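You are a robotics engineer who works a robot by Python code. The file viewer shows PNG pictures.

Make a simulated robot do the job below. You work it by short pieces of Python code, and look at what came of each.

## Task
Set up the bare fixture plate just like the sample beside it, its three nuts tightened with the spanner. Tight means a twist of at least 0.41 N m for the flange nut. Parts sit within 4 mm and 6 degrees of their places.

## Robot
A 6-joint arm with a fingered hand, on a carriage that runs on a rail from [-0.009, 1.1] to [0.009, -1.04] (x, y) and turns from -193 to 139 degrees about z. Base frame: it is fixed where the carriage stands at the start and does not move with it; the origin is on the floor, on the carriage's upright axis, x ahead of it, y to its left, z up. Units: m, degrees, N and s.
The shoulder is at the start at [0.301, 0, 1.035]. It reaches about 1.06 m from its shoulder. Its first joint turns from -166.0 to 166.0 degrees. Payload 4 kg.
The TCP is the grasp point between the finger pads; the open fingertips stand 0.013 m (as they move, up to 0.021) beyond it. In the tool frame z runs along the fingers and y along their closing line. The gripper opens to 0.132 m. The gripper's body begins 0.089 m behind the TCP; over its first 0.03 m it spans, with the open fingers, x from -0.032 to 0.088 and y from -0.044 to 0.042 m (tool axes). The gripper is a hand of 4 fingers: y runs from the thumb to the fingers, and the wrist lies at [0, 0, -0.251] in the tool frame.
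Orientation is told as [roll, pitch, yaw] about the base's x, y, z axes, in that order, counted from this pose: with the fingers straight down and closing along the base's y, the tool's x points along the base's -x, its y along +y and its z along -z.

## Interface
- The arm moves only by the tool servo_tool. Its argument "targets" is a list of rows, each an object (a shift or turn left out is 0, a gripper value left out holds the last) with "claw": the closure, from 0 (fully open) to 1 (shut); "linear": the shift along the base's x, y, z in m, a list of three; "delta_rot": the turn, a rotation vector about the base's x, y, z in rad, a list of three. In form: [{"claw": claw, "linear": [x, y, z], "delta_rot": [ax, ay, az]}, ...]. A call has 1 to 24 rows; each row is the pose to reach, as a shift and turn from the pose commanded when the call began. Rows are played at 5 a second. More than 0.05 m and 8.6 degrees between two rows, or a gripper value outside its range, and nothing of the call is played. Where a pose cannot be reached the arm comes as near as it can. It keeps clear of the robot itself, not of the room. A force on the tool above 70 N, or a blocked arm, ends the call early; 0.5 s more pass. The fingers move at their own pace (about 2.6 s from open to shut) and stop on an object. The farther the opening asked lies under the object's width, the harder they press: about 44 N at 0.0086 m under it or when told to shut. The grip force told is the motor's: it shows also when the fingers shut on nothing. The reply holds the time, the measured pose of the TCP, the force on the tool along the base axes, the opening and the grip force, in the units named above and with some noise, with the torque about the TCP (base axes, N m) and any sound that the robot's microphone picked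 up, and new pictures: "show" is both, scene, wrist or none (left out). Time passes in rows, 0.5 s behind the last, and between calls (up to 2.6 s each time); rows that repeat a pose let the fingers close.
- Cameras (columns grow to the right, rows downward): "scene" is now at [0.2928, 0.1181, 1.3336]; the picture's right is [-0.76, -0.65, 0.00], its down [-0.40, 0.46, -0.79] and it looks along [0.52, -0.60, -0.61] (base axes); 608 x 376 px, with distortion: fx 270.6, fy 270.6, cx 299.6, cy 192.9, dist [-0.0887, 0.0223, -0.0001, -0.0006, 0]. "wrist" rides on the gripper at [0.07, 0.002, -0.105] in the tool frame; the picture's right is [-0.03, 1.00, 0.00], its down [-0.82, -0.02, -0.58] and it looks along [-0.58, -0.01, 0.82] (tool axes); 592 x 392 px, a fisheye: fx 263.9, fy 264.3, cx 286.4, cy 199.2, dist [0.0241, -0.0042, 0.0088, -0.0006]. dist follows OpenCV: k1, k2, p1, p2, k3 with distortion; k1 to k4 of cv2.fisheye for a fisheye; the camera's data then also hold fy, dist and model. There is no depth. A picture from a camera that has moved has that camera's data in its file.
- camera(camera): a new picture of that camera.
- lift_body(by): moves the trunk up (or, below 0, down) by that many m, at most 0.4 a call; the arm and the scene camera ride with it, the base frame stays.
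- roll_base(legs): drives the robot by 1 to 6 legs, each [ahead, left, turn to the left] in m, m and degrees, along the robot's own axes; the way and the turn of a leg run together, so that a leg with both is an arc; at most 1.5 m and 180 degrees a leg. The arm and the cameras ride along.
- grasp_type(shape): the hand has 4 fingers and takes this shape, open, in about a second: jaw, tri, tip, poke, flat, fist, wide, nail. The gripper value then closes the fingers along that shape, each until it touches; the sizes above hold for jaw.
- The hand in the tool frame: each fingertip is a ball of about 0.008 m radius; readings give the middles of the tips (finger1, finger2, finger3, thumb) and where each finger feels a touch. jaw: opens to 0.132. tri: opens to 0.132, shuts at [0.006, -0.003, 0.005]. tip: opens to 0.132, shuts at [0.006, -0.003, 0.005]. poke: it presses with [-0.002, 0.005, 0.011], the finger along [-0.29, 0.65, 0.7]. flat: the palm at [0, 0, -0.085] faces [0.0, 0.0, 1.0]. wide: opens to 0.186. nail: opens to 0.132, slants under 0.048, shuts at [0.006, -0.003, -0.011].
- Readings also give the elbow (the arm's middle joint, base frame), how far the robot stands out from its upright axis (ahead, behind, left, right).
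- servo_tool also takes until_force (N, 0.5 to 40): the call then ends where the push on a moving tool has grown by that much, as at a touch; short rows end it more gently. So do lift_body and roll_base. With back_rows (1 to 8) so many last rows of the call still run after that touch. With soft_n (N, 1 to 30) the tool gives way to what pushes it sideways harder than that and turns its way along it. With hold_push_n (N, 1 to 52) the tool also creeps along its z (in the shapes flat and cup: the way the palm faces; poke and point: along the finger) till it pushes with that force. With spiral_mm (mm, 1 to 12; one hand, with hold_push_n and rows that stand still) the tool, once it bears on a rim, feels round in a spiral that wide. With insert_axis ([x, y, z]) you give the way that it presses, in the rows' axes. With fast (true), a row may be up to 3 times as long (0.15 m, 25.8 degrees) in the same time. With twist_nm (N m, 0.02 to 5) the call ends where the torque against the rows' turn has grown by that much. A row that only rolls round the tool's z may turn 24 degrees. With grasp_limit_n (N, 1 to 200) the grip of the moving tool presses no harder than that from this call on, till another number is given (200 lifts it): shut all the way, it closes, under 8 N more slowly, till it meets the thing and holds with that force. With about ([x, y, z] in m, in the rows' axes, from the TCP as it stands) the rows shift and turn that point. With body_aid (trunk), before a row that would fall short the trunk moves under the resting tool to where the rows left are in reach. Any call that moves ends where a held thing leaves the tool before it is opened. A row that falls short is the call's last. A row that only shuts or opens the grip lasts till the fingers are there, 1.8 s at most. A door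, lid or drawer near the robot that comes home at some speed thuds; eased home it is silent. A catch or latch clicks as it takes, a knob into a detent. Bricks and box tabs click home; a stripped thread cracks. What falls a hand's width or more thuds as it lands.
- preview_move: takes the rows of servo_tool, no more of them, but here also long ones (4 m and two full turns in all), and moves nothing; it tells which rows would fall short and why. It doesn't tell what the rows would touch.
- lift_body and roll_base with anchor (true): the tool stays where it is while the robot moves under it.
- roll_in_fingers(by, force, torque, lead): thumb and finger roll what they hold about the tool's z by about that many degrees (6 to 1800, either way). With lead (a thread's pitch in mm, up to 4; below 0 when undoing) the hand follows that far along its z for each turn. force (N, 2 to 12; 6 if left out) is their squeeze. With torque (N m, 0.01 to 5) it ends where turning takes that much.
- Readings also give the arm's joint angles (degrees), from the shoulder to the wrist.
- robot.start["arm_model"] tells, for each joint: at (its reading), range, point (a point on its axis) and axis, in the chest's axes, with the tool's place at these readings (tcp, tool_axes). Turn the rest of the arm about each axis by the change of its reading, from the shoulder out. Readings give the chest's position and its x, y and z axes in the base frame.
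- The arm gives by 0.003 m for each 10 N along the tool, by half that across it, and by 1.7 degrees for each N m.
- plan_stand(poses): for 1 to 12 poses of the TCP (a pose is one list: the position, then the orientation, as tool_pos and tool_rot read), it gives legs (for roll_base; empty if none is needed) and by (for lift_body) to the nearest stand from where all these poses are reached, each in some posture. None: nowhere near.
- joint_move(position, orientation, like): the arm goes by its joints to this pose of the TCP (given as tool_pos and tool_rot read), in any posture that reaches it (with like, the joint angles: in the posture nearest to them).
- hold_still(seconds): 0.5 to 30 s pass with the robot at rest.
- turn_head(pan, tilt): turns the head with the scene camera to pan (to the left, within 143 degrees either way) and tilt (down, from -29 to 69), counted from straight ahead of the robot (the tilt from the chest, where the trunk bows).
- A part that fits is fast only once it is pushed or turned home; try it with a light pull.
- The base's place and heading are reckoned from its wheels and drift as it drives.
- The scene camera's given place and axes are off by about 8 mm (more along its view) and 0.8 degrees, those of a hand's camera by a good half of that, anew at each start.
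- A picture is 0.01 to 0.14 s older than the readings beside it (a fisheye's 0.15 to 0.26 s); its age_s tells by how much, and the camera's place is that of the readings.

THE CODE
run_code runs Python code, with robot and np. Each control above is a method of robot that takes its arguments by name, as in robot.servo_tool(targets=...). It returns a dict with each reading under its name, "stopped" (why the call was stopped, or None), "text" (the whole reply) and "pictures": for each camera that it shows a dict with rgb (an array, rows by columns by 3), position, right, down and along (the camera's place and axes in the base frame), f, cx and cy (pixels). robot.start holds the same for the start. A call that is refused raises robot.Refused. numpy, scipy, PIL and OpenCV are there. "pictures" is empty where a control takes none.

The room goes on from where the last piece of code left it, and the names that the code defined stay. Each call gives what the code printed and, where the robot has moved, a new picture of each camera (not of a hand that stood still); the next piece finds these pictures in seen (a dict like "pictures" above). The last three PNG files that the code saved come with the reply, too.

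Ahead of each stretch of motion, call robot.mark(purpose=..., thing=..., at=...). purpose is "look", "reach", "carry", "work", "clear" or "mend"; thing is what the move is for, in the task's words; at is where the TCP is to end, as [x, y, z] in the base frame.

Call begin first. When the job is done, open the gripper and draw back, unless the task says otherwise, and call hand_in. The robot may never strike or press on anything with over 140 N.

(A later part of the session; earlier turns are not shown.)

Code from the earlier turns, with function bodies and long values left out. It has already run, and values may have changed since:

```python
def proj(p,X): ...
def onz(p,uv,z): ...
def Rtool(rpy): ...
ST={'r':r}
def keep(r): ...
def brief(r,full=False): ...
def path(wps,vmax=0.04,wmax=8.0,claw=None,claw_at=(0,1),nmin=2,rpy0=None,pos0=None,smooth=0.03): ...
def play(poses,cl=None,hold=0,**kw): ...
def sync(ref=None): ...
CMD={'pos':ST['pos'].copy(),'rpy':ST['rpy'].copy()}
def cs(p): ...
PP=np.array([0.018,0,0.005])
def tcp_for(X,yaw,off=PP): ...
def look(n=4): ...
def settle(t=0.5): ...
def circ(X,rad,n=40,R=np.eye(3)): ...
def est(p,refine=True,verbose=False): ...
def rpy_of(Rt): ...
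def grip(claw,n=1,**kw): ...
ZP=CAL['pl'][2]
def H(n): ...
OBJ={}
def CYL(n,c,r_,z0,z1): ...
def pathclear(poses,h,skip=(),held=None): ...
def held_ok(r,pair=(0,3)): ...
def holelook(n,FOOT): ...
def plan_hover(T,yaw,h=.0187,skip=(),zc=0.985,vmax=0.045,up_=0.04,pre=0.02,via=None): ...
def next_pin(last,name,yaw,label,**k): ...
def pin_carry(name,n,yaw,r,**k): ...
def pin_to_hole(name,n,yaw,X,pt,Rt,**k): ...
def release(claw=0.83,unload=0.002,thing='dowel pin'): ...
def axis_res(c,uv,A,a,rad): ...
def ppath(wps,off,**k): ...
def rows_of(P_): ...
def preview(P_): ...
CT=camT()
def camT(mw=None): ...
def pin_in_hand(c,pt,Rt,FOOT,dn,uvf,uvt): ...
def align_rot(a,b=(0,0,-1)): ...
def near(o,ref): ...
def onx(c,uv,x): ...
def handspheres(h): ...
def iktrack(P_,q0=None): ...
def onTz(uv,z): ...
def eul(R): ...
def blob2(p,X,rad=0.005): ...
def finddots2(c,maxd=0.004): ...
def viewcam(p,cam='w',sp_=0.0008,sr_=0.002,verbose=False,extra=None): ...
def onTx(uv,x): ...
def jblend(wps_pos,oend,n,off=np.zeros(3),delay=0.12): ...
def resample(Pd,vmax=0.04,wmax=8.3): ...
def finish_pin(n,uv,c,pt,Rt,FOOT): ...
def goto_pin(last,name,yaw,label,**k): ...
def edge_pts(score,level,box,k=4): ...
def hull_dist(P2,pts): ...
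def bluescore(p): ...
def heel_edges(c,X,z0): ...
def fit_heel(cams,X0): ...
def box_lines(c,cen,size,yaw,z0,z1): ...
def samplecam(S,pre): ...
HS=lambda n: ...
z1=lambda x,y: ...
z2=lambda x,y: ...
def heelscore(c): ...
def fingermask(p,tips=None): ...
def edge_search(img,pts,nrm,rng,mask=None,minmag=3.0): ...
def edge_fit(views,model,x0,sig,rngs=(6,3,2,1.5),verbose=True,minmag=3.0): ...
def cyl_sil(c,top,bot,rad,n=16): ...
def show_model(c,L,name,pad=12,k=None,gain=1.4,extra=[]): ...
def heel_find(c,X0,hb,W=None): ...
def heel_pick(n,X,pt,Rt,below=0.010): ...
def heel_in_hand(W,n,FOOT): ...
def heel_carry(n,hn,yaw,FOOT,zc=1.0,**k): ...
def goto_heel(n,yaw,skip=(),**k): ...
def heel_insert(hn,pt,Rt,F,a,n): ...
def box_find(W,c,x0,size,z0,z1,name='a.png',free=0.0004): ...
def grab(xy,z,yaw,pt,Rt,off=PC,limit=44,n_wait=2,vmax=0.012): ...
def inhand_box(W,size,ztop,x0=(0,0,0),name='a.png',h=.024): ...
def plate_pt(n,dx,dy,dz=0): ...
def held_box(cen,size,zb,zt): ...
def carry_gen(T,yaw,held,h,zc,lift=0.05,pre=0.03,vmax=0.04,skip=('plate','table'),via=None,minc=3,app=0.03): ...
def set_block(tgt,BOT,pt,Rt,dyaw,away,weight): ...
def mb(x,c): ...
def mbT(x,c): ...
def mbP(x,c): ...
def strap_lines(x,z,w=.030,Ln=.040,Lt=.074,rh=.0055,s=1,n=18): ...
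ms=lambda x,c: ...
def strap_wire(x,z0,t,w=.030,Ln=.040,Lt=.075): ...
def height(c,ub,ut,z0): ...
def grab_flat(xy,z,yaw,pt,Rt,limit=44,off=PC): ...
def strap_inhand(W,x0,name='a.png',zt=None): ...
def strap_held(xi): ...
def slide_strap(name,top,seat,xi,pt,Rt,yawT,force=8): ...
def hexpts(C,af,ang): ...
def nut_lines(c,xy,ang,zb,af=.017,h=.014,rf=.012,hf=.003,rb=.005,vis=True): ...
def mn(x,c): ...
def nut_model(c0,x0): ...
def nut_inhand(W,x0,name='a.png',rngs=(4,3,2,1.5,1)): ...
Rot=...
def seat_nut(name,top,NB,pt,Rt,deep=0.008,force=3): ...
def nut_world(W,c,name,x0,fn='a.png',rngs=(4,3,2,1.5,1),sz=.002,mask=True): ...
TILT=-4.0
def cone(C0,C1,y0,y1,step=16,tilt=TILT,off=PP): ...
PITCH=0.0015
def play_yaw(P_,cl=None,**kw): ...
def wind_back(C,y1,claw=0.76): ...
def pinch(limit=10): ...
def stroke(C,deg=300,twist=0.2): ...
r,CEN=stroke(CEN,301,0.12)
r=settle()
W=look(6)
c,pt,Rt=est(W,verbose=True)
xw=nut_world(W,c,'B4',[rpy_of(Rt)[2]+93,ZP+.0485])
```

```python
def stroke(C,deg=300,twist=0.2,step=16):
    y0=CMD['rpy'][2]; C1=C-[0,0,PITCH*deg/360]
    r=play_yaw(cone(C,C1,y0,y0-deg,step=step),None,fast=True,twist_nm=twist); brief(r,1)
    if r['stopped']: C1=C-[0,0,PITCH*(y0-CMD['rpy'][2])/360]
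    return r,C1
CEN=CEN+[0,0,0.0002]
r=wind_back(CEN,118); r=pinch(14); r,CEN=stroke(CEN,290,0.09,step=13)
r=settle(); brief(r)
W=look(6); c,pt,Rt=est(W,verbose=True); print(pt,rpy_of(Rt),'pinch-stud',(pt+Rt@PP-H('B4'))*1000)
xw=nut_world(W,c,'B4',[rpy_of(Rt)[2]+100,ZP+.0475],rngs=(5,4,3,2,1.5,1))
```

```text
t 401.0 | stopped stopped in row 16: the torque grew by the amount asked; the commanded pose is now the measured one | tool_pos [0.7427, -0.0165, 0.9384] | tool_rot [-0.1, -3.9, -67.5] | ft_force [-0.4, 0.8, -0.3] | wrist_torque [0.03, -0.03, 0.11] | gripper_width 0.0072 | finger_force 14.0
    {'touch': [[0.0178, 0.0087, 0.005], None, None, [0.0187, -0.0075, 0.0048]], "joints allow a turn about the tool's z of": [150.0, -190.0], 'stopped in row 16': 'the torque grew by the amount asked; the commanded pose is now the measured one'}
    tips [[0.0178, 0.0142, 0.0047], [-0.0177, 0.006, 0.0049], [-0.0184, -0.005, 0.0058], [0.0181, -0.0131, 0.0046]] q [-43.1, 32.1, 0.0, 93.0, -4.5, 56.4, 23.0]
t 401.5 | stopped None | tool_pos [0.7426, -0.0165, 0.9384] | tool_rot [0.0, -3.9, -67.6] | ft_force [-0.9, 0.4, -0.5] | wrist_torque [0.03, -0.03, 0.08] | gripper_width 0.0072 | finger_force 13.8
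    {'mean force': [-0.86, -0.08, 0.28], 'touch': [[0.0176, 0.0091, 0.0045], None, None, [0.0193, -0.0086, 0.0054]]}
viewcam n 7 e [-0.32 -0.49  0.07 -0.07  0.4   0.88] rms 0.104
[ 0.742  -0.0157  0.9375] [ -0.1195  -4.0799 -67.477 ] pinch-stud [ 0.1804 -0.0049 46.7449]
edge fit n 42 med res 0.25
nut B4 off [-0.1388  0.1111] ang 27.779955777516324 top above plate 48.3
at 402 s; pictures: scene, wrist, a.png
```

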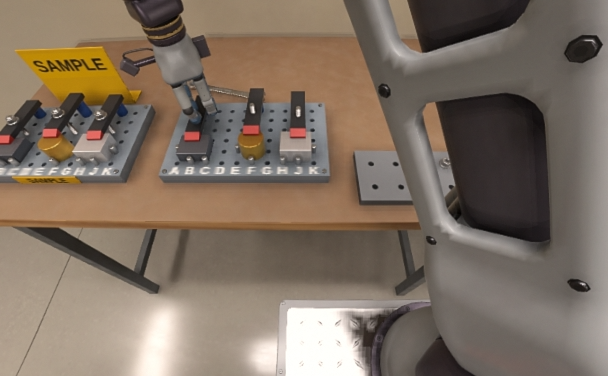

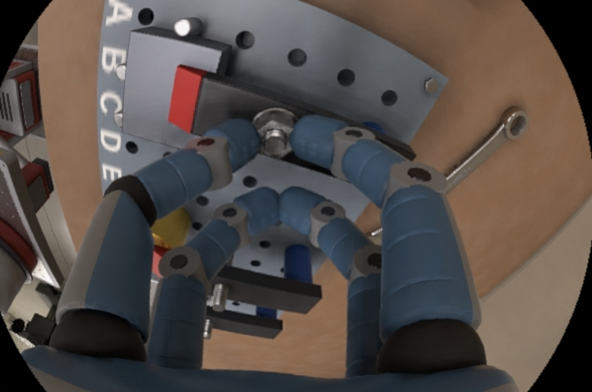

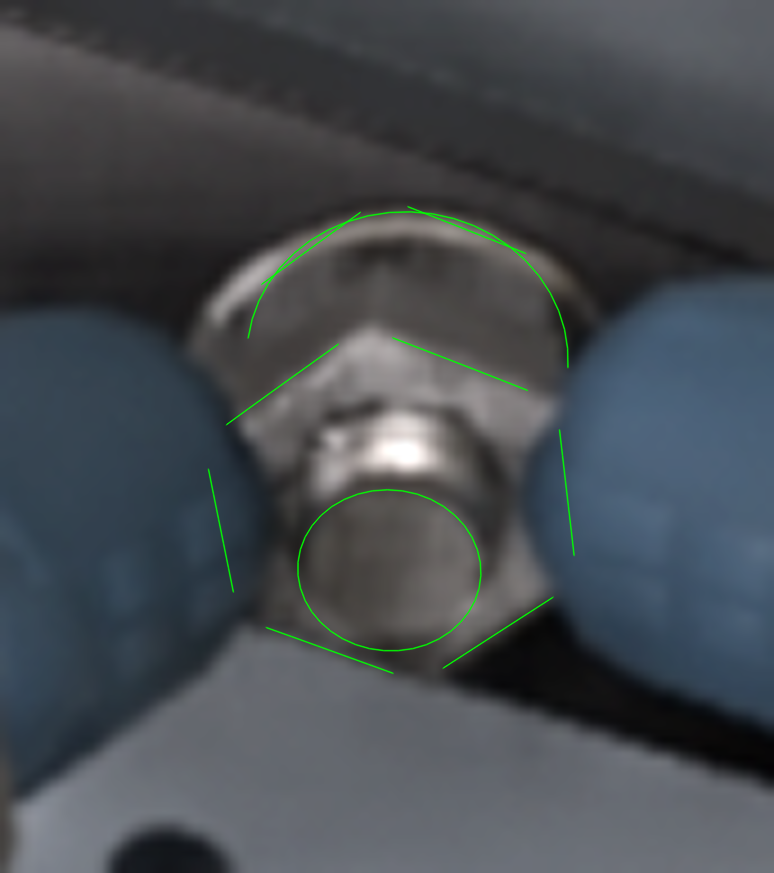

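```python
WSP5=W; cSP5=c; NUTANG={'B4':27.8}
CYL('nutB4',H('B4'),.012,ZP+.036,ZP+.048)
def O(y,t=TILT): return np.array([0,t,y],float)
def route(T,o,h,skip=(),zc=0.985,vmax=0.045,up_=0.03,pre=0.02,held=None,app=0.04,via=None,minc=3):
    p0=CMD['pos']; o0=CMD['rpy']; d=(T-p0)*[1,1,0]; L=np.linalg.norm(d); u=d/L
    wps=[(p0+[0,0,up_],o0),(np.r_[(p0+u*.03)[:2],zc],o0+(o-o0)*.1)]+(via or [])+[(np.r_[(T-u*min(app,L/3))[:2],zc],o0+(o-o0)*.93),(T+[0,0,pre],o),(T,o)]
    P_,cl=path(wps,vmax=vmax); cl_=pathclear(P_,h,('plate','table')+tuple(skip),held); qs=iktrack(P_[::2])
    print('rows',len(P_),cl_,'q4max',qs[:,2].max(),'q7',qs[:,5].min(),qs[:,5].max()); assert cl_[0][0]>minc and qs[:,2].max()<146 and np.abs(qs[:,5]).max()<170
    return P_
r=release(claw=0.76,unload=0,thing='flange nut')
N2=np.array([0.6535,-0.5078,0.889]); o=O(53.1)
T=tcp_for(N2+[0,0,.022],o,PP)
P_=route(T,o,.024,skip=('strapB4','nutB4','studB4'),zc=0.99,up_=0.035,app=0.08)
robot.mark(purpose='reach',thing='flange nut',at=list(tcp_for(N2,o,PP)))
r=play(P_); r=settle(); brief(r,1)
def nut_find(W,c,xy,ang):
    x0=np.r_[xy[:2],ang,.890,.0167,.0085,.0116,.0055]; m=nut_model(c,x0)
    xn=edge_fit([(c,fingermask(W))],m,x0,[.003,.003,5,.0015,.0001,.0002,.0001,.0002],rngs=(5,3,2,1.5,1)); print(xn)
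    show_model(c,m(xn,c),'a.png',pad=25,gain=1.1); return xn
W=look(); c,pt,Rt=est(W,refine=False); print(pt,rpy_of(Rt))
xn=nut_find(W,c,N2,83.1)
```

```text
released t 403.2 0.0322 0.1 None [[0.0184, 0.0241, 0.0057], [-0.0183, 0.0226, 0.005], [-0.0182, -0.0228, 0.0042], [0.0186, -0.0236, 0.0042]]
rows 20 [(14.5, 'nut2'), (18.4, 'nut2'), (21.7, 'dark')] q4max 133.0 q7 -165.0 23.0
t 408.1 | stopped None | tool_pos [0.663, -0.4917, 0.9164] | tool_rot [0.2, -3.9, 52.9] | ft_force [0.8, -0.6, 0.5] | wrist_torque [0.03, 0.01, 0.01] | gripper_width 0.0321 | finger_force 0.0
    {'mean force': [0.02, 0.22, -0.12]}
    tips [[0.0184, 0.0241, 0.0057], [-0.018, 0.0244, 0.0046], [-0.0179, -0.0243, 0.0052], [0.0186, -0.0236, 0.0042]] q [16.6, 9.5, 0.0, 134.2, 6.5, 35.2, -164.8]
[ 0.6635 -0.4915  0.9156] [ 0.0617 -3.9792 52.8768]
edge fit n 72 med res 0.33
[ 0.6528 -0.5087 83.3514  0.8925  0.0167  0.0086  0.0094  0.0033]
at 408 s; pictures: scene, wrist, a.png
```

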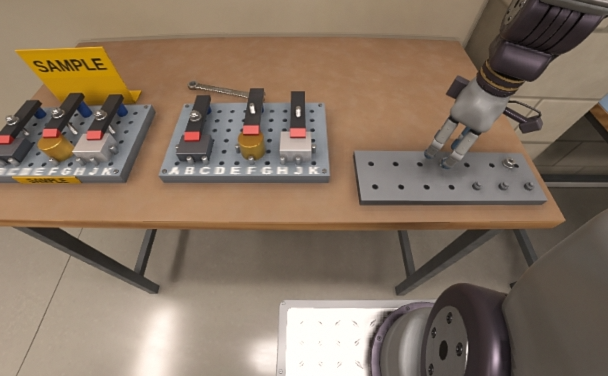

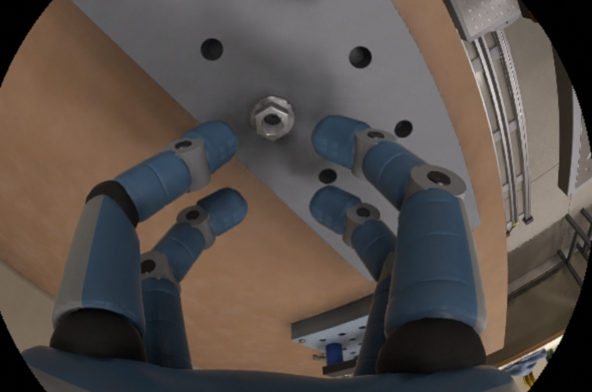

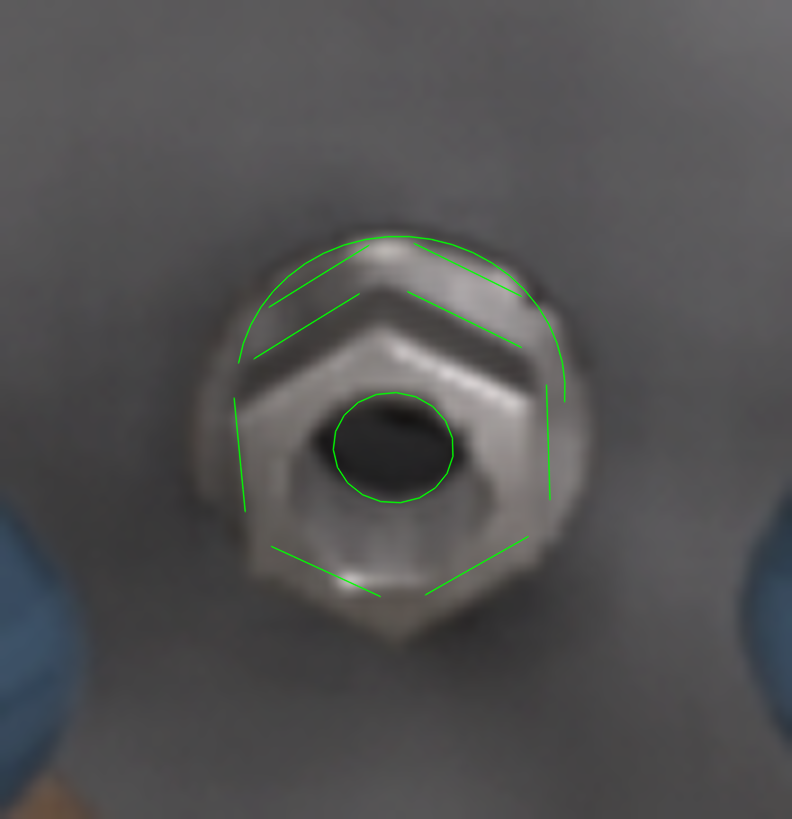

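```python
from scipy.ndimage import map_coordinates
def edge_score(im,c,L):
    s=0;n=0
    for l in L:
        u=proj(c,l); d=np.gradient(u,axis=0); d/=np.linalg.norm(d,axis=1)[:,None]+1e-9; N=np.c_[-d[:,1],d[:,0]]
        a=map_coordinates(im,(u+.7*N)[:,::-1].T,order=1); b=map_coordinates(im,(u-.7*N)[:,::-1].T,order=1); s+=np.sqrt(np.abs(a-b)).sum(); n+=len(u)
    return s/n
def nut_find(W,c,xy,ang,zt=.890,rng=.003,arng=(0,),bore=True,fn='a.png',sxy=.002,sz=.0008):
    fix=[.0167,.0085,.0116,.0055]; m0=nut_model(c,np.r_[xy[:2],ang,zt,fix])
    m=lambda x,c: [l for i,l in enumerate(m0(np.r_[x[:4],fix],c)) if bore or i!=6]
    im=W['rgb'].astype(float).mean(2); g=np.arange(-rng,rng+1e-9,.0005)
    best=max((edge_score(im,c,m([xy[0]+dx,xy[1]+dy,ang+da,zt],c)),dx,dy,da) for dx in g for dy in g for da in arng)
    xn=edge_fit([(c,fingermask(W))],m,[xy[0]+best[1],xy[1]+best[2],ang+best[3],zt],[sxy,sxy,5,sz],rngs=(1.5,1.2,1)); print(xn)
    show_model(c,m(xn,c),fn,pad=25,gain=1.1); return xn
xn=nut_find(W,c,N2,83.1)
```

```text
edge fit n 90 med res 0.25
[ 0.6558 -0.5059 83.3672  0.8882]
at 408 s; pictures: a.png
```

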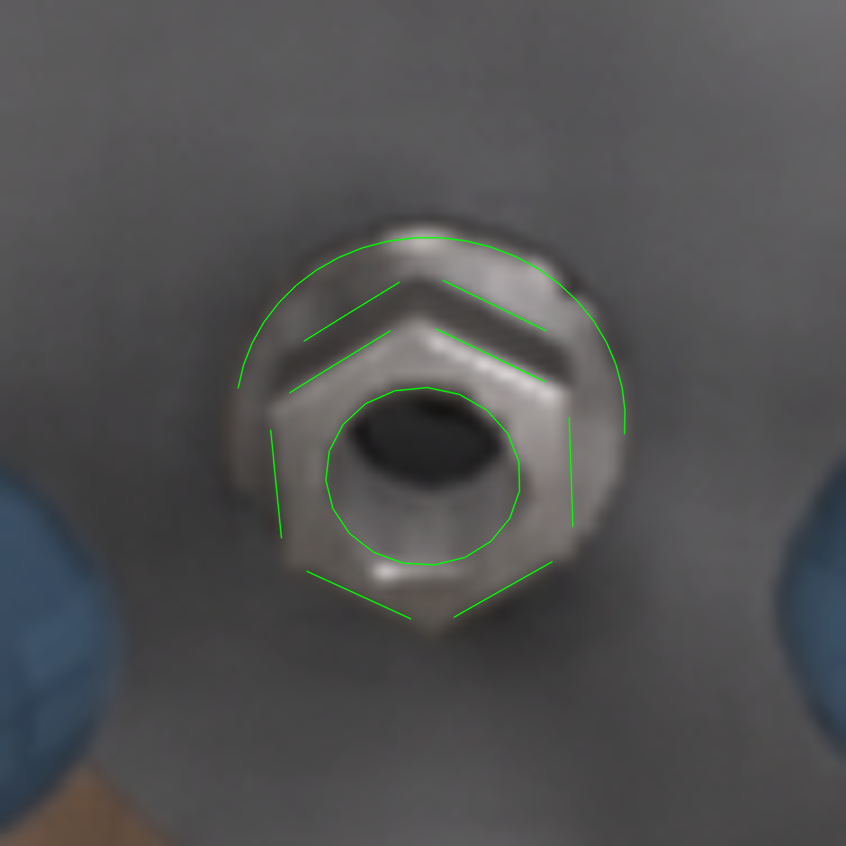

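```python
def pick_nut(W,c,pt,Rt,xn,limit=16):
    X=onz(c,proj(c,np.array([[xn[0],xn[1],xn[3]]])),.8895)[0]; X[2]=.8886
    dy=(xn[2]-90-rpy_of(Rt)[2]+30)%60-30; o=CMD['rpy']+[0,0,dy]
    f0=CMD['pos']+Rtool(CMD['rpy'])@PP; dlt=X-(pt+Rt@PP)
    P_,cl=ppath([(f0+dlt+[0,0,.008],o),(f0+dlt,o)],PP,vmax=0.007,smooth=0.004)
    r=play(P_); r=settle(); brief(r,1)
    W=look(); c,pt,Rt=est(W,refine=False)
    x2=nut_find(W,c,X,xn[2],.8895,rng=.002); nt=Rt.T@(np.array([x2[0],x2[1],x2[3]])-pt); print('nut top in tool',nt)
    return r,nt
r,nt=pick_nut(W,c,pt,Rt,xn)
```

```text
t 410.3 | stopped None | tool_pos [0.6661, -0.4934, 0.8961] | tool_rot [0.0, -3.9, 53.4] | ft_force [-0.2, 0.9, -0.6] | wrist_torque [0.03, -0.01, 0.01] | gripper_width 0.0321 | finger_force 0.1
    {'mean force': [-0.07, -0.16, -0.08]}
    tips [[0.0184, 0.0241, 0.0057], [-0.018, 0.0244, 0.0046], [-0.0179, -0.0243, 0.0052], [0.0186, -0.0236, 0.0042]] q [16.7, 12.3, 0.0, 134.8, 7.1, 31.8, -166.1]
edge fit n 90 med res 0.27
[ 0.6565 -0.506  82.7788  0.8894]
nut top in tool [0.0175 0.0002 0.0046]
at 410 s; pictures: scene, wrist, a.png
```

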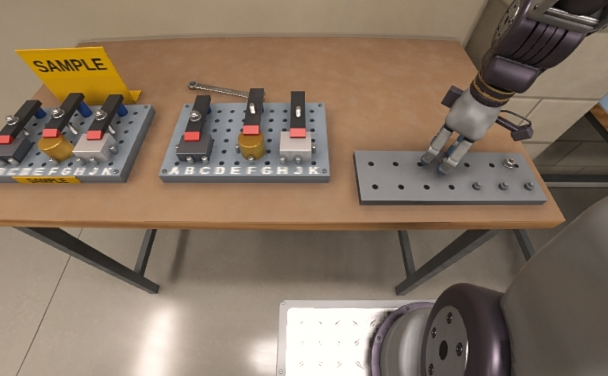

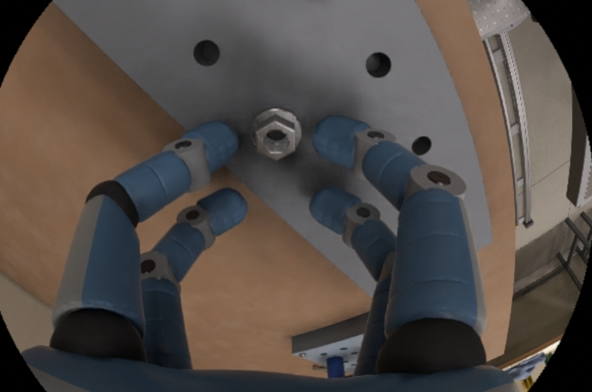

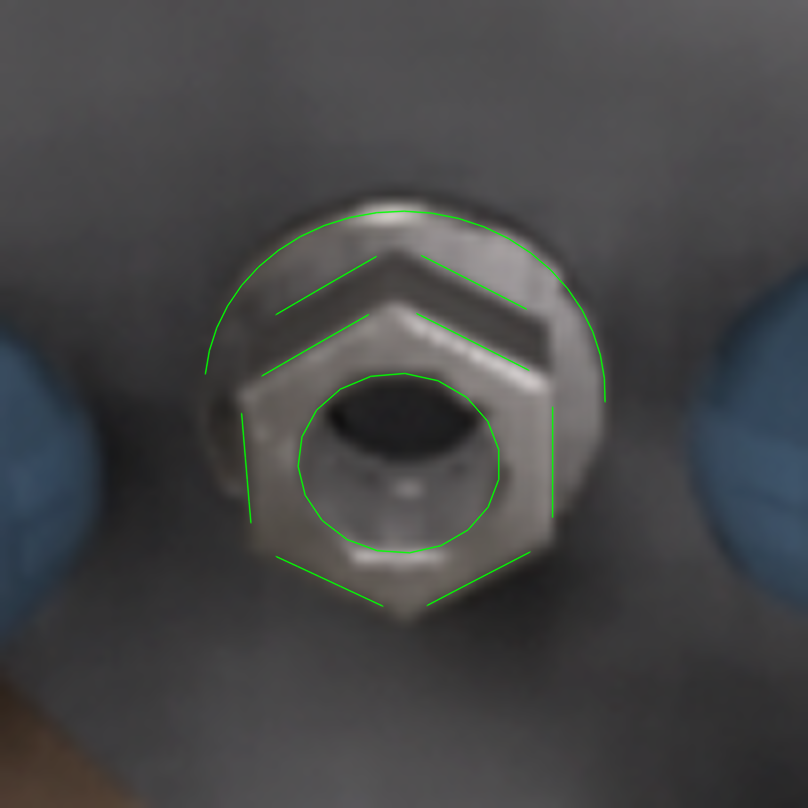

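```python
def take_nut(nt,limit=16):
    b=np.r_[CMD['pos']+Rtool(CMD['rpy'])@np.array([nt[0]-.018,0,0])-[0,0,nt[2]-.0034],CMD['rpy']]
    r=play(np.array([b,b]),[None,1.0],grasp_limit_n=limit)
    for i in range(2):
        if held_ok(r,(0,3)) and r['finger_force']>.8*limit: break
        r=settle()
    brief(r,1); assert held_ok(r,(0,3)); return r
def nut_inhand(W,x0,name='a.png',rng=.0015):
    """x=(x,y,ang,ztop,tilt x,tilt y) in the tool frame (z down)"""
    cT=dict(CT); cT['rgb']=W['rgb']
    def m(x,c):
        Rr=Rot.from_rotvec(np.radians([x[4],x[5],0])).as_matrix(); C=np.array([x[0],x[1],x[3]])
        K=hexpts([0,0,0],.0167,x[2]); L=[]; 
        for i,(a,b) in enumerate(zip(K[:-1],K[1:])):
            if use[i]: L.append(np.linspace(a+(b-a)*.12,a+(b-a)*.88,7))
            if use[i] and front[i]: L.append(np.linspace(a+(b-a)*.12,a+(b-a)*.88,7)+[0,0,.0083])
        L.append(circ([0,0,0],.0055,24)); t=np.linspace(-.9,.9,18); L.append(np.c_[.0118*np.cos(t),.0118*np.sin(t),0*t+.0085])
        return [l@Rr.T+C for l in L]
    K=hexpts([0,0,0],.0167,x0[2]); mid=(K[:-1]+K[1:])/2; use=np.abs(mid[:,1])<.0072; front=mid[:,0]>.004
    im=W['rgb'].astype(float).mean(2); g=np.arange(-rng,rng+1e-9,.0005); x0=np.array(x0,float)
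    best=max((edge_score(im,cT,m(x0+[dx,dy,0,0,0,0],cT)),dx,dy) for dx in g for dy in g)
    x=edge_fit([(cT,None)],m,x0+[best[1],best[2],0,0,0,0],[.002,.002,5,.0005,1.5,1.5],rngs=(1.5,1.2,1))
    show_model(cT,m(x,cT),name,pad=28,gain=1.15); print('nut in hand',x)
    return x,np.array([x[0],x[1],x[3]])+Rot.from_rotvec(np.radians([x[4],x[5],0])).apply([0,0,.012])
r=take_nut(nt); OBJ.pop('nut2')
dn=Rtool(O(0)).T@[0,0,-1]; print(dn)
NB=np.array([.018,0,.0034])+dn*.012; o=O(108)
T=tcp_for(H('F4')+[0,0,.070+.009],o,NB)
P_=route(T,o,.014,skip=('rack',),zc=1.0,up_=0.045,pre=0.012,vmax=0.04,held=held_box(NB,(.024,.024),NB[2],NB[2]-.012),app=0.03)
robot.mark(purpose='carry',thing='flange nut',at=list(T-[0,0,.021]))
r=play(P_); r=settle(); brief(r,1)
W=look(6); c,pt,Rt=est(W,verbose=True); print(pt,rpy_of(Rt))
xi,NB=nut_inhand(W,[.018,0,90,.0034,0,np.degrees(np.arcsin(dn[0]))])
print(NB,'nut-stud',(pt+Rt@NB-H('F4')-[0,0,.070])*1000)
show_model(c,[circ(H('F4')+[0,0,z_],.005) for z_ in(.070,.052)],'b.png',pad=35,gain=1.3)
```

```text
t 412.2 | stopped None | tool_pos [0.6649, -0.4937, 0.8939] | tool_rot [0.0, -3.9, 53.4] | ft_force [-0.4, 0.4, 0.0] | wrist_torque [0.03, 0.04, -0.01] | gripper_width 0.0078 | finger_force 15.7
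    {'mean force': [-0.08, 0.2, 0.88], 'touch': [[0.0183, 0.0107, 0.0068], None, None, [0.0179, -0.0091, 0.0063]]}
    tips [[0.0181, 0.0157, 0.0051], [-0.0182, 0.0076, 0.0049], [-0.0183, -0.0049, 0.0049], [0.0178, -0.0145, 0.005]] q [16.7, 12.4, 0.0, 134.9, 7.1, 31.7, -166.1]
[0.0698 0.     0.9976]
rows 15 [(9.7, 'held-studF4'), (13.3, 'held-studF4'), (16.8, 'held-studF4')] q4max 134.0 q7 -168.0 -163.0
t 416.2 | stopped None | tool_pos [0.7289, -0.1017, 0.9812] | tool_rot [-0.2, -4.2, 107.8] | ft_force [-0.4, 0.9, 0.0] | wrist_torque [-0.02, -0.04, 0.03] | gripper_width 0.0079 | finger_force 15.8
    {'mean force': [-0.26, -0.15, -0.67], 'touch': [[0.0175, 0.0081, 0.006], None, None, [0.0174, -0.0085, 0.005]]}
    tips [[0.0171, 0.0129, 0.0052], [-0.0178, 0.006, 0.0034], [-0.0185, -0.0038, 0.0039], [0.0182, -0.0144, 0.0055]] q [-33.4, 20.5, 0.0, 105.3, 4.9, 53.1, -167.4]
viewcam n 7 e [ 0.73 -1.13 -1.76  0.64  2.74  0.69] rms 0.101
[ 0.729  -0.1022  0.9797] [ -0.2034  -4.1257 107.83  ]
edge fit n 72 med res 0.25
nut in hand [ 0.0172 -0.0001 89.9428  0.0036  5.0093  6.6932]
[ 0.0186 -0.0011  0.0154] nut-stud [-0.637   1.0173  8.5346]
at 416 s; pictures: scene, wrist, a.png, b.png
```

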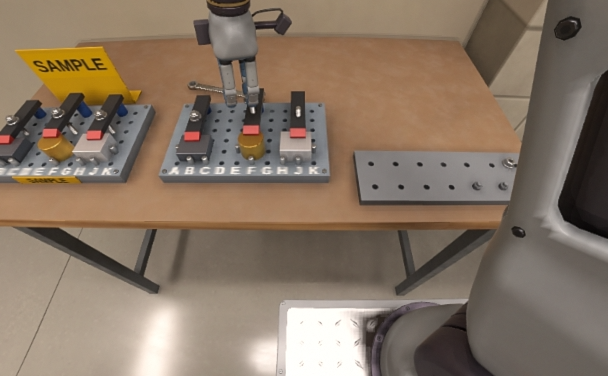

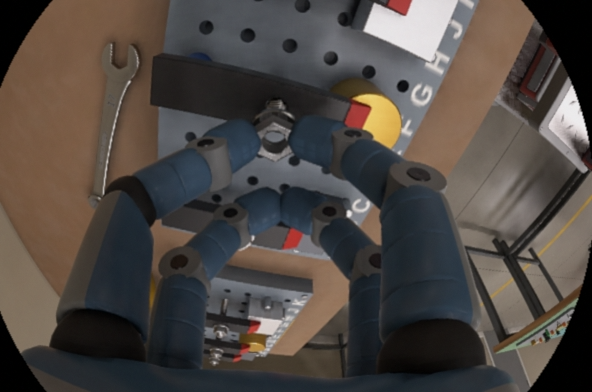

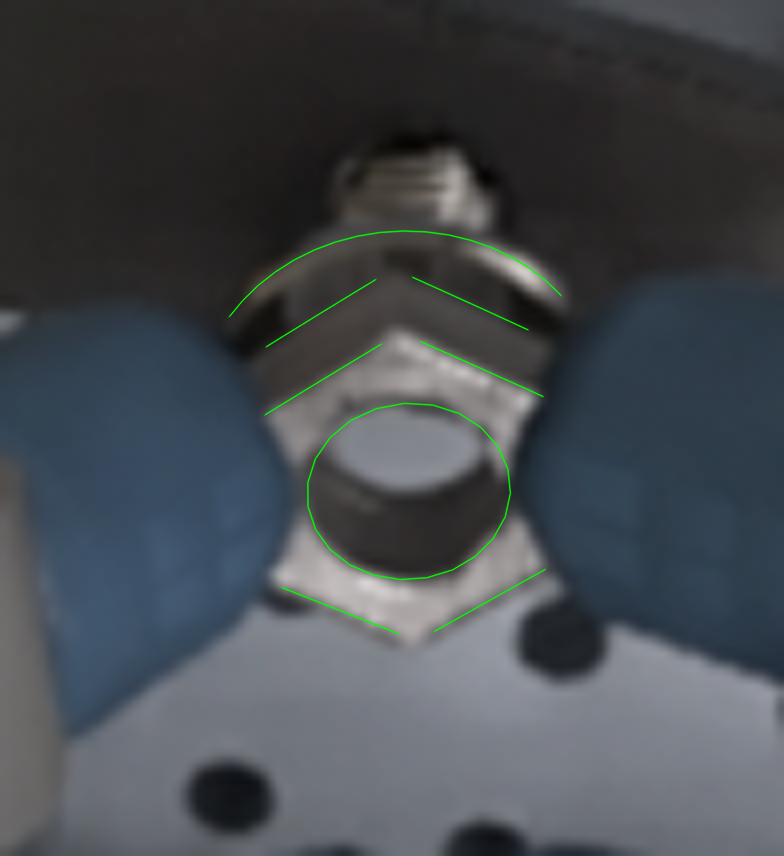

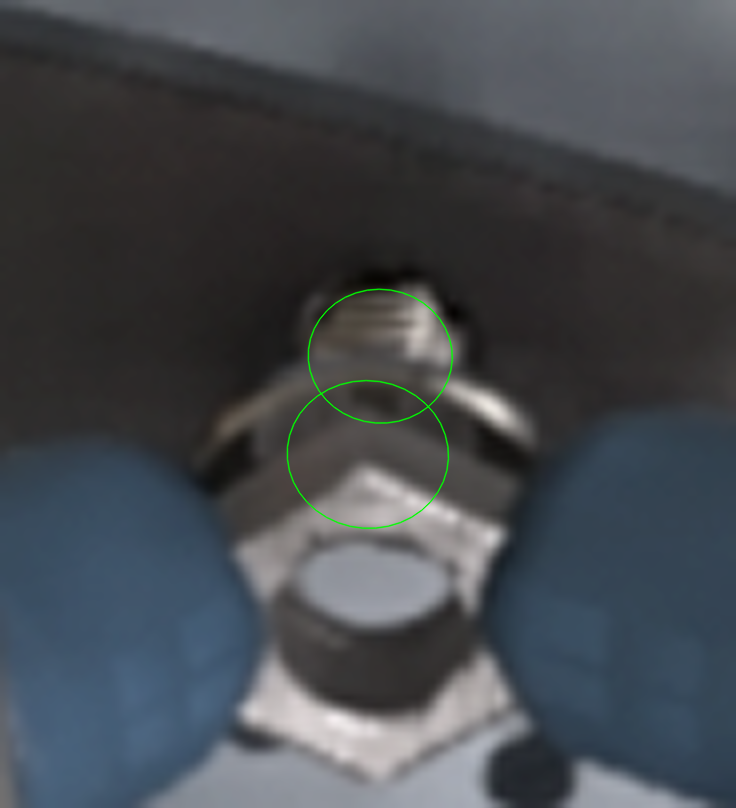

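```python
WSP6=W; cSP6=c
def seat_nut(name,top,NB,pt,Rt,deep=0.015,force=3):
    dlt=H(name)+[0,0,top]-(pt+Rt@NB); b=np.r_[CMD['pos']+dlt,CMD['rpy']]
    zs=[.005,.003,.0015,0,-.0015,-.003,-.005,-.007,-.009]+list(-np.arange(.0105,deep+1e-6,.001))
    r=play(np.array([b+[0,0,z,0,0,0] for z in zs]),None,0,until_force=force); brief(r); return r
NB=np.array([.0182,-.0007,.0154])
r=seat_nut('F4',.070,NB,pt,Rt)
r=settle(); brief(r,1)
W=look(6); c,pt,Rt=est(W,verbose=True); print(pt,rpy_of(Rt),'pinch-stud',(pt+Rt@PP-H('F4'))*1000)
xi,NB=nut_inhand(W,[xi[0],xi[1],90,.003,0,4]); print(NB,'nut-plate',(pt+Rt@NB-H('F4'))*1000)
```

```text
t 419.5 | stopped stopped in row 14: the force on the tool changed by as much as was asked; the commanded pose now lies on the row's line, as far along as the tool got | tool_pos [0.7305, -0.1029, 0.9584] | tool_rot [-0.1, -4.0, 107.7] | ft_force [0.1, -1.2, 0.9] | wrist_torque [-0.04, 0.04, -0.02] | gripper_width 0.0077 | finger_force 15.9
    {'touch': [[0.0185, 0.0087, 0.0073], None, None, [0.0176, -0.0089, 0.0048]], "joints allow a turn about the tool's z of": [340.0, 0.0], 'stopped in row 14': "the force on the tool changed by as much as was asked; the commanded pose now lies on the row's line, as far along as the tool got"}
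t 420.0 | stopped None | tool_pos [0.7305, -0.1027, 0.9584] | tool_rot [-0.1, -4.0, 107.8] | ft_force [-0.3, 0.9, -0.4] | wrist_torque [0.01, 0.07, 0.05] | gripper_width 0.0079 | finger_force 16.3
    {'mean force': [-0.21, 0.02, 0.11], 'touch': [[0.0184, 0.0093, 0.0077], None, None, [0.0183, -0.0092, 0.0049]]}
    tips [[0.0171, 0.0129, 0.0052], [-0.0178, 0.006, 0.0034], [-0.0185, -0.0038, 0.0039], [0.0191, -0.0144, 0.0052]] q [-33.2, 22.1, 0.0, 106.5, 5.2, 50.3, -168.0]
viewcam n 8 e [ 0.66 -1.33 -0.78 -0.66  1.31  1.13] rms 0.108
[ 0.7303 -0.1033  0.958 ] [ -0.087   -4.208  107.7957] pinch-stud [-0.4086 -0.5923 67.1831]
edge fit n 81 med res 0.24
nut in hand [ 0.0177 -0.0003 91.3937  0.0033  3.04    7.7667]
[ 0.0193 -0.0009  0.0152] nut-plate [ 0.6475 -0.8747 56.8999]
at 420 s; pictures: scene, wrist, a.png
```

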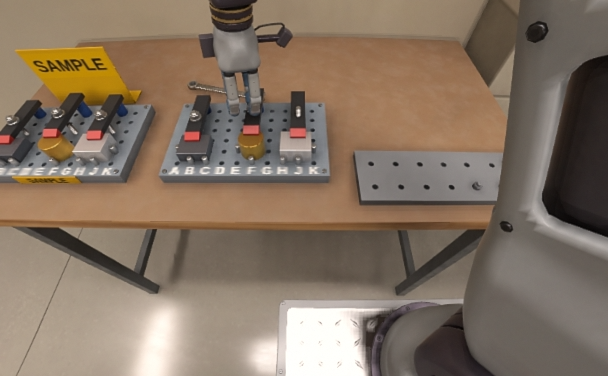

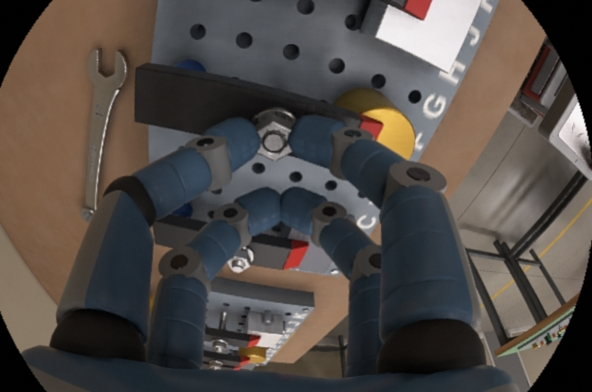

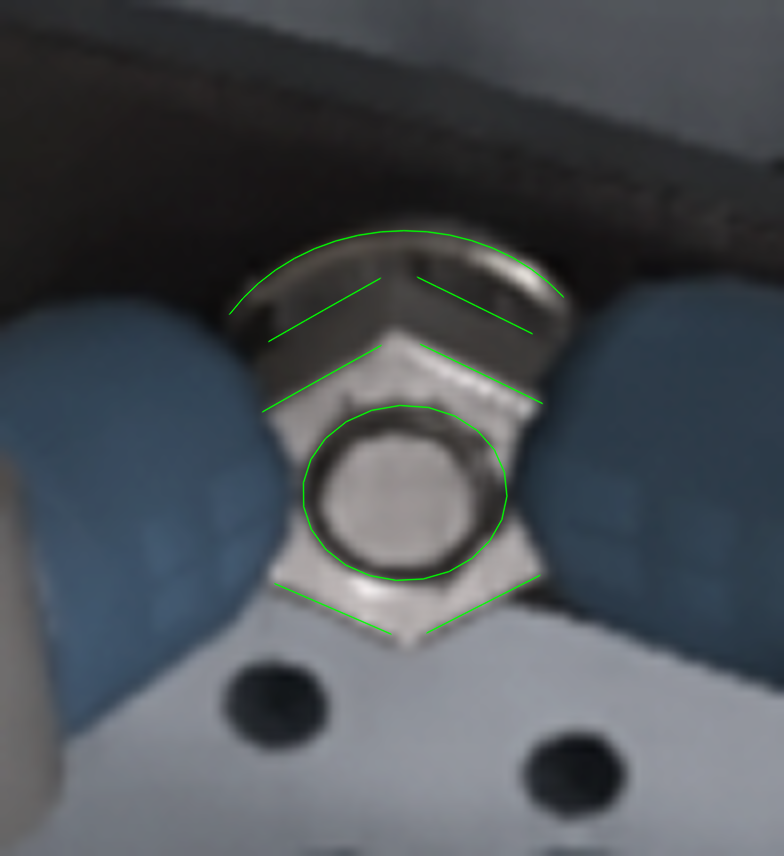

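```python
WSP7=W; cSP7=c
CMD['rpy']=O(108)
CEN=ST['pos']+Rtool(CMD['rpy'])@PP+np.r_[(H('F4')-(pt+Rt@PP))[:2],-0.0002]
print(pathclear(cone(CEN-[0,0,.0045],CEN-[0,0,.0045],108,-192),.024,('studF4',)))
robot.mark(purpose='work',thing='flange nut',at=list(CMD['pos']-[0,0,.0045]))
r,CEN=stroke(CEN,300,0.15)
r=settle(); brief(r)
W=look(6); c,pt,Rt=est(W,verbose=True); print(pt,rpy_of(Rt),'pinch-stud',(pt+Rt@PP-H('F4'))*1000)
xw=nut_world(W,c,'F4',[rpy_of(Rt)[2]+93,ZP+.0673],rngs=(2,1.5,1))
```

```text
[(1.6, 'strapF4'), (1.7, 'strapF4'), (1.8, 'strapF4')]
t 424.4 | stopped None | tool_pos [0.7195, -0.1146, 0.9574] | tool_rot [0.3, -3.9, 167.8] | ft_force [0.7, -0.6, -1.1] | wrist_torque [-0.07, 0.0, -0.01] | gripper_width 0.0079 | finger_force 15.9
    {'touch': [[0.0184, 0.0106, 0.0073], None, None, [0.0183, -0.008, 0.0054]], "joints allow a turn about the tool's z of": [40.0, -300.0]}
    tips [[0.018, 0.0137, 0.0052], [-0.0178, 0.006, 0.0034], [-0.0185, -0.0038, 0.0039], [0.0182, -0.0135, 0.005]] q [-33.3, 22.4, 0.0, 106.2, 3.3, 54.4, 133.4]
t 424.9 | stopped None | tool_pos [0.7195, -0.1147, 0.9574] | tool_rot [0.3, -3.9, 167.9] | ft_force [-0.4, -2.3, 0.2] | wrist_torque [-0.09, -0.01, -0.03] | gripper_width 0.0079 | finger_force 16.0
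    {'mean force': [0.4, -1.73, -0.04], 'touch': [[0.0181, 0.0102, 0.0072], None, None, [0.0182, -0.0083, 0.0053]]}
viewcam n 11 e [ 0.75 -0.11 -0.97 -0.34 -0.34  2.26] rms 0.079
[ 0.7194 -0.1159  0.9569] [  0.2099  -4.0955 167.8831] pinch-stud [ 0.5197 -0.1229 66.1917]
edge fit n 37 med res 0.12
nut F4 off [ 0.0002 -0.0138] ang 259.32818000465585 top above plate 67.1
at 425 s; pictures: scene, wrist, a.png
```

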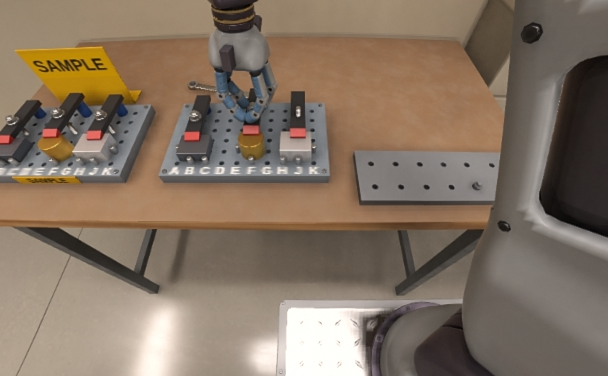

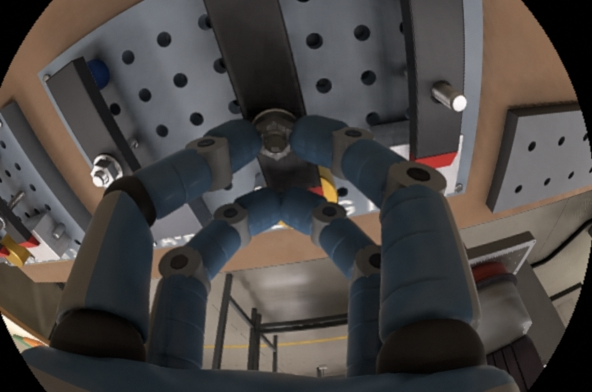

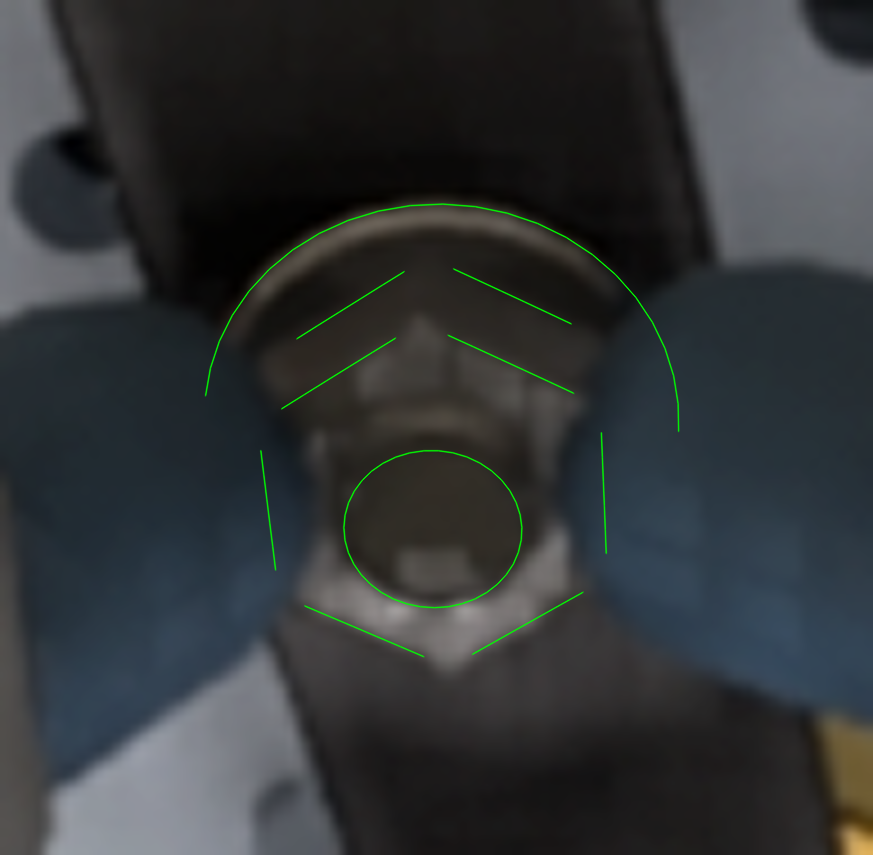

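```python
def run_down(name,CEN,y0,zexp):
    for k in range(2):
        r=wind_back(CEN,y0+1); r=pinch(14); r,CEN=stroke(CEN,301,0.13)
        if r['stopped']: break
    else:
        r=wind_back(CEN,y0-58); r=pinch(14); r,CEN=stroke(CEN,250,0.09,step=12)
    r=settle(); brief(r)
    W=look(6); c,pt,Rt=est(W,verbose=True); print(pt,rpy_of(Rt),'pinch-stud',(pt+Rt@PP-H(name))*1000)
    xw=nut_find(W,c,H(name),rpy_of(Rt)[2]+95,ZP+zexp,rng=.0005,arng=range(-12,16,3),bore=False,sxy=.0004,sz=.001); print('top above plate',(xw[3]-ZP)*1000)
    return r,CEN,W,c,pt,Rt,xw
r,CEN,W,c,pt,Rt,xw=run_down('F4',CEN,108,.0636)
```

```text
t 436.5 | stopped None | tool_pos [0.7197, -0.1153, 0.9566] | tool_rot [0.2, -4.2, 167.9] | ft_force [-0.1, 0.1, -0.6] | wrist_torque [0.01, 0.0, 0.02] | gripper_width 0.0075 | finger_force 14.3
    {'touch': [[0.018, 0.0098, 0.0062], None, None, [0.0184, -0.0077, 0.0047]], "joints allow a turn about the tool's z of": [40.0, -300.0]}
    tips [[0.0174, 0.014, 0.0058], [-0.0176, 0.0048, 0.0039], [-0.0182, -0.0054, 0.004], [0.018, -0.0132, 0.0051]] q [-33.3, 22.6, 0.0, 106.1, 3.3, 54.5, 133.2]
t 448.1 | stopped None | tool_pos [0.7192, -0.1154, 0.9552] | tool_rot [0.2, -4.0, 167.7] | ft_force [-2.1, -1.5, 0.0] | wrist_torque [-0.02, 0.04, -0.02] | gripper_width 0.0085 | finger_force 14.5
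    {'touch': [[0.0177, 0.0096, 0.006], None, None, [0.0184, -0.0095, 0.0048]], "joints allow a turn about the tool's z of": [40.0, -300.0]}
    tips [[0.0182, 0.0141, 0.0054], [-0.0187, 0.0051, 0.0033], [-0.0177, -0.0049, 0.0042], [0.0179, -0.0138, 0.0051]] q [-33.3, 22.5, 0.0, 106.4, 3.4, 54.0, 133.5]
t 460.0 | stopped stopped in row 21: the torque grew by the amount asked; the commanded pose is now the measured one | tool_pos [0.7188, -0.1181, 0.9531] | tool_rot [0.3, -4.3, 178.6] | ft_force [0.5, -1.1, -0.6] | wrist_torque [0.0, 0.0, 0.1] | gripper_width 0.0088 | finger_force 14.1
    {'touch': [[0.0172, 0.0091, 0.0046], None, None, [0.0191, -0.0093, 0.004]], "joints allow a turn about the tool's z of": [50.0, -290.0], 'stopped in row 21': 'the torque grew by the amount asked; the commanded pose is now the measured one'}
    tips [[0.0172, 0.014, 0.0049], [-0.0185, 0.0049, 0.0054], [-0.0178, -0.0059, 0.0053], [0.0173, -0.0139, 0.0045]] q [-33.3, 22.8, 0.0, 106.3, 2.6, 54.6, 123.1]
t 460.5 | stopped None | tool_pos [0.7188, -0.1181, 0.9531] | tool_rot [0.3, -4.3, 178.7] | ft_force [0.3, -1.0, -0.3] | wrist_torque [0.0, 0.02, 0.09] | gripper_width 0.0088 | finger_force 14.7
    {'mean force': [0.52, -1.05, -0.24], 'touch': [[0.0168, 0.0087, 0.0054], None, None, [0.0194, -0.009, 0.0043]]}
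viewcam n 9 e [ 0.18 -0.17 -1.36  1.24 -0.59  0.41] rms 0.089
[ 0.719  -0.1192  0.9532] [  0.2237  -4.2857 178.5389] pinch-stud [ 0.5432 -0.1641 62.364 ]
edge fit n 30 med res 0.18
[  0.7373  -0.1198 281.0332   0.9499]
top above plate 65.53782623943705
at 461 s; pictures: scene, wrist, a.png
```

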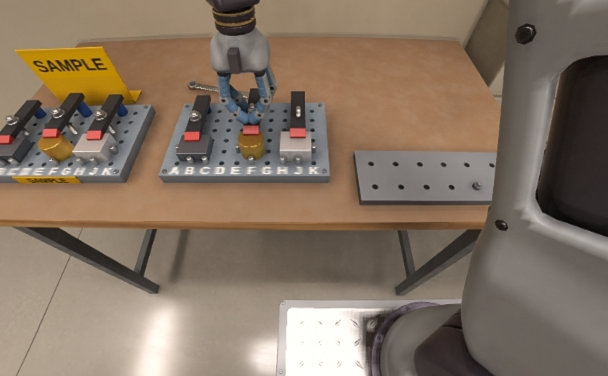

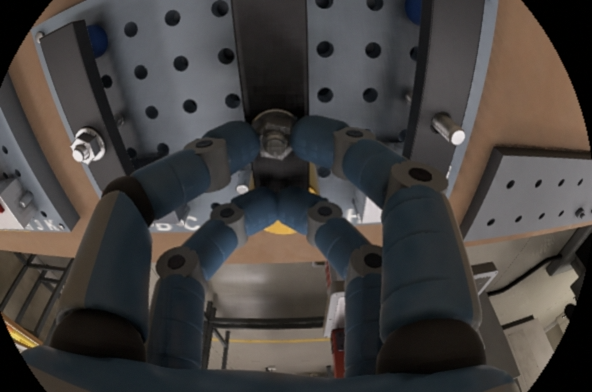

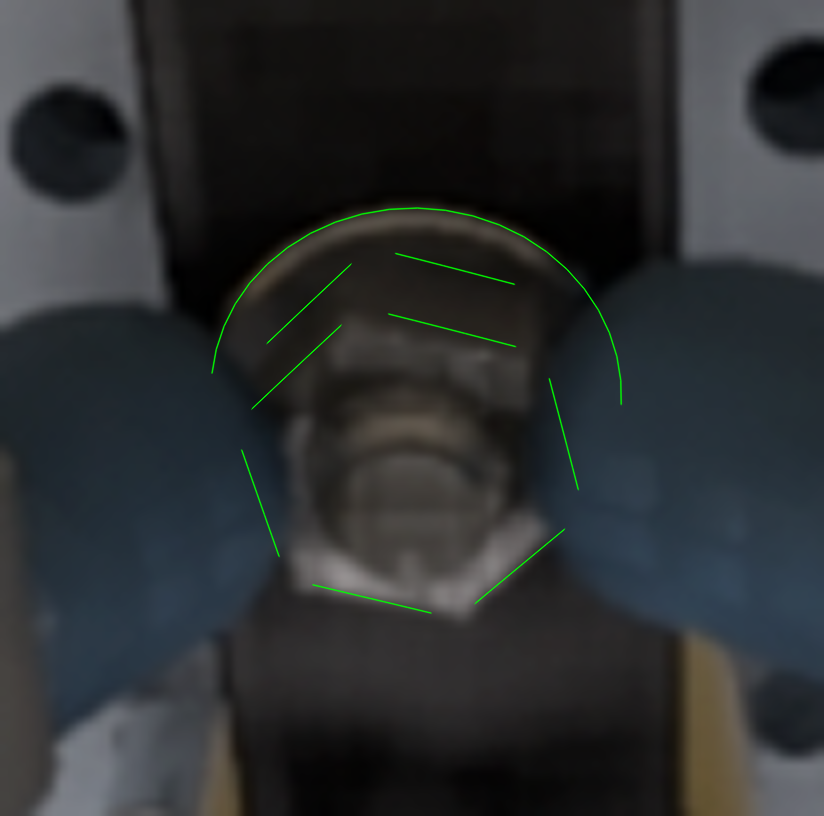

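```python
NUTANG['F4']=41.0; CYL('nutF4',H('F4'),.012,ZP+.052,ZP+.064)
r=release(claw=0.76,unload=0,thing='flange nut')
N3=np.array([0.6580,-0.6440,0.889]); o=O(12)
T=tcp_for(N3+[0,0,.024],o,PP)
P_=route(T,o,.024,skip=('strapF4','nutF4','studF4'),zc=0.99,up_=0.025,app=0.10)
robot.mark(purpose='reach',thing='flange nut',at=list(tcp_for(N3,o,PP)))
r=play(P_); r=settle(); brief(r,1)
W=look(); c,pt,Rt=est(W,refine=False); print(pt,rpy_of(Rt))
xn=nut_find(W,c,N3,102,rng=.004,arng=range(-30,30,6))
```

```text
released t 462.3 0.0333 0.0 None [[0.0185, 0.0236, 0.0056], [-0.0172, 0.0238, 0.0052], [-0.0181, -0.0245, 0.0044], [0.0181, -0.0236, 0.0054]]
rows 28 [(16.2, 'nut3'), (20.3, 'nut3'), (21.9, 'brass')] q4max 127.0 q7 -140.0 123.0
t 469.2 | stopped None | tool_pos [0.6743, -0.6402, 0.9193] | tool_rot [-0.1, -4.0, 11.9] | ft_force [-0.3, -0.3, 0.3] | wrist_torque [0.01, 0.01, 0.0] | gripper_width 0.0333 | finger_force 0.1
    {'mean force': [0.12, 0.45, 0.03]}
    tips [[0.0185, 0.0236, 0.0056], [-0.0172, 0.0238, 0.0052], [-0.0181, -0.0245, 0.0044], [0.0181, -0.0236, 0.0054]] q [34.4, 16.0, 0.0, 123.8, 4.7, 37.5, -140.1]
[ 0.6759 -0.6396  0.9189] [-0.138  -4.0245 11.9273]
edge fit n 92 med res 0.20
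[ 0.6604 -0.6453 78.7892  0.8876]
at 469 s; pictures: scene, wrist, a.png
```

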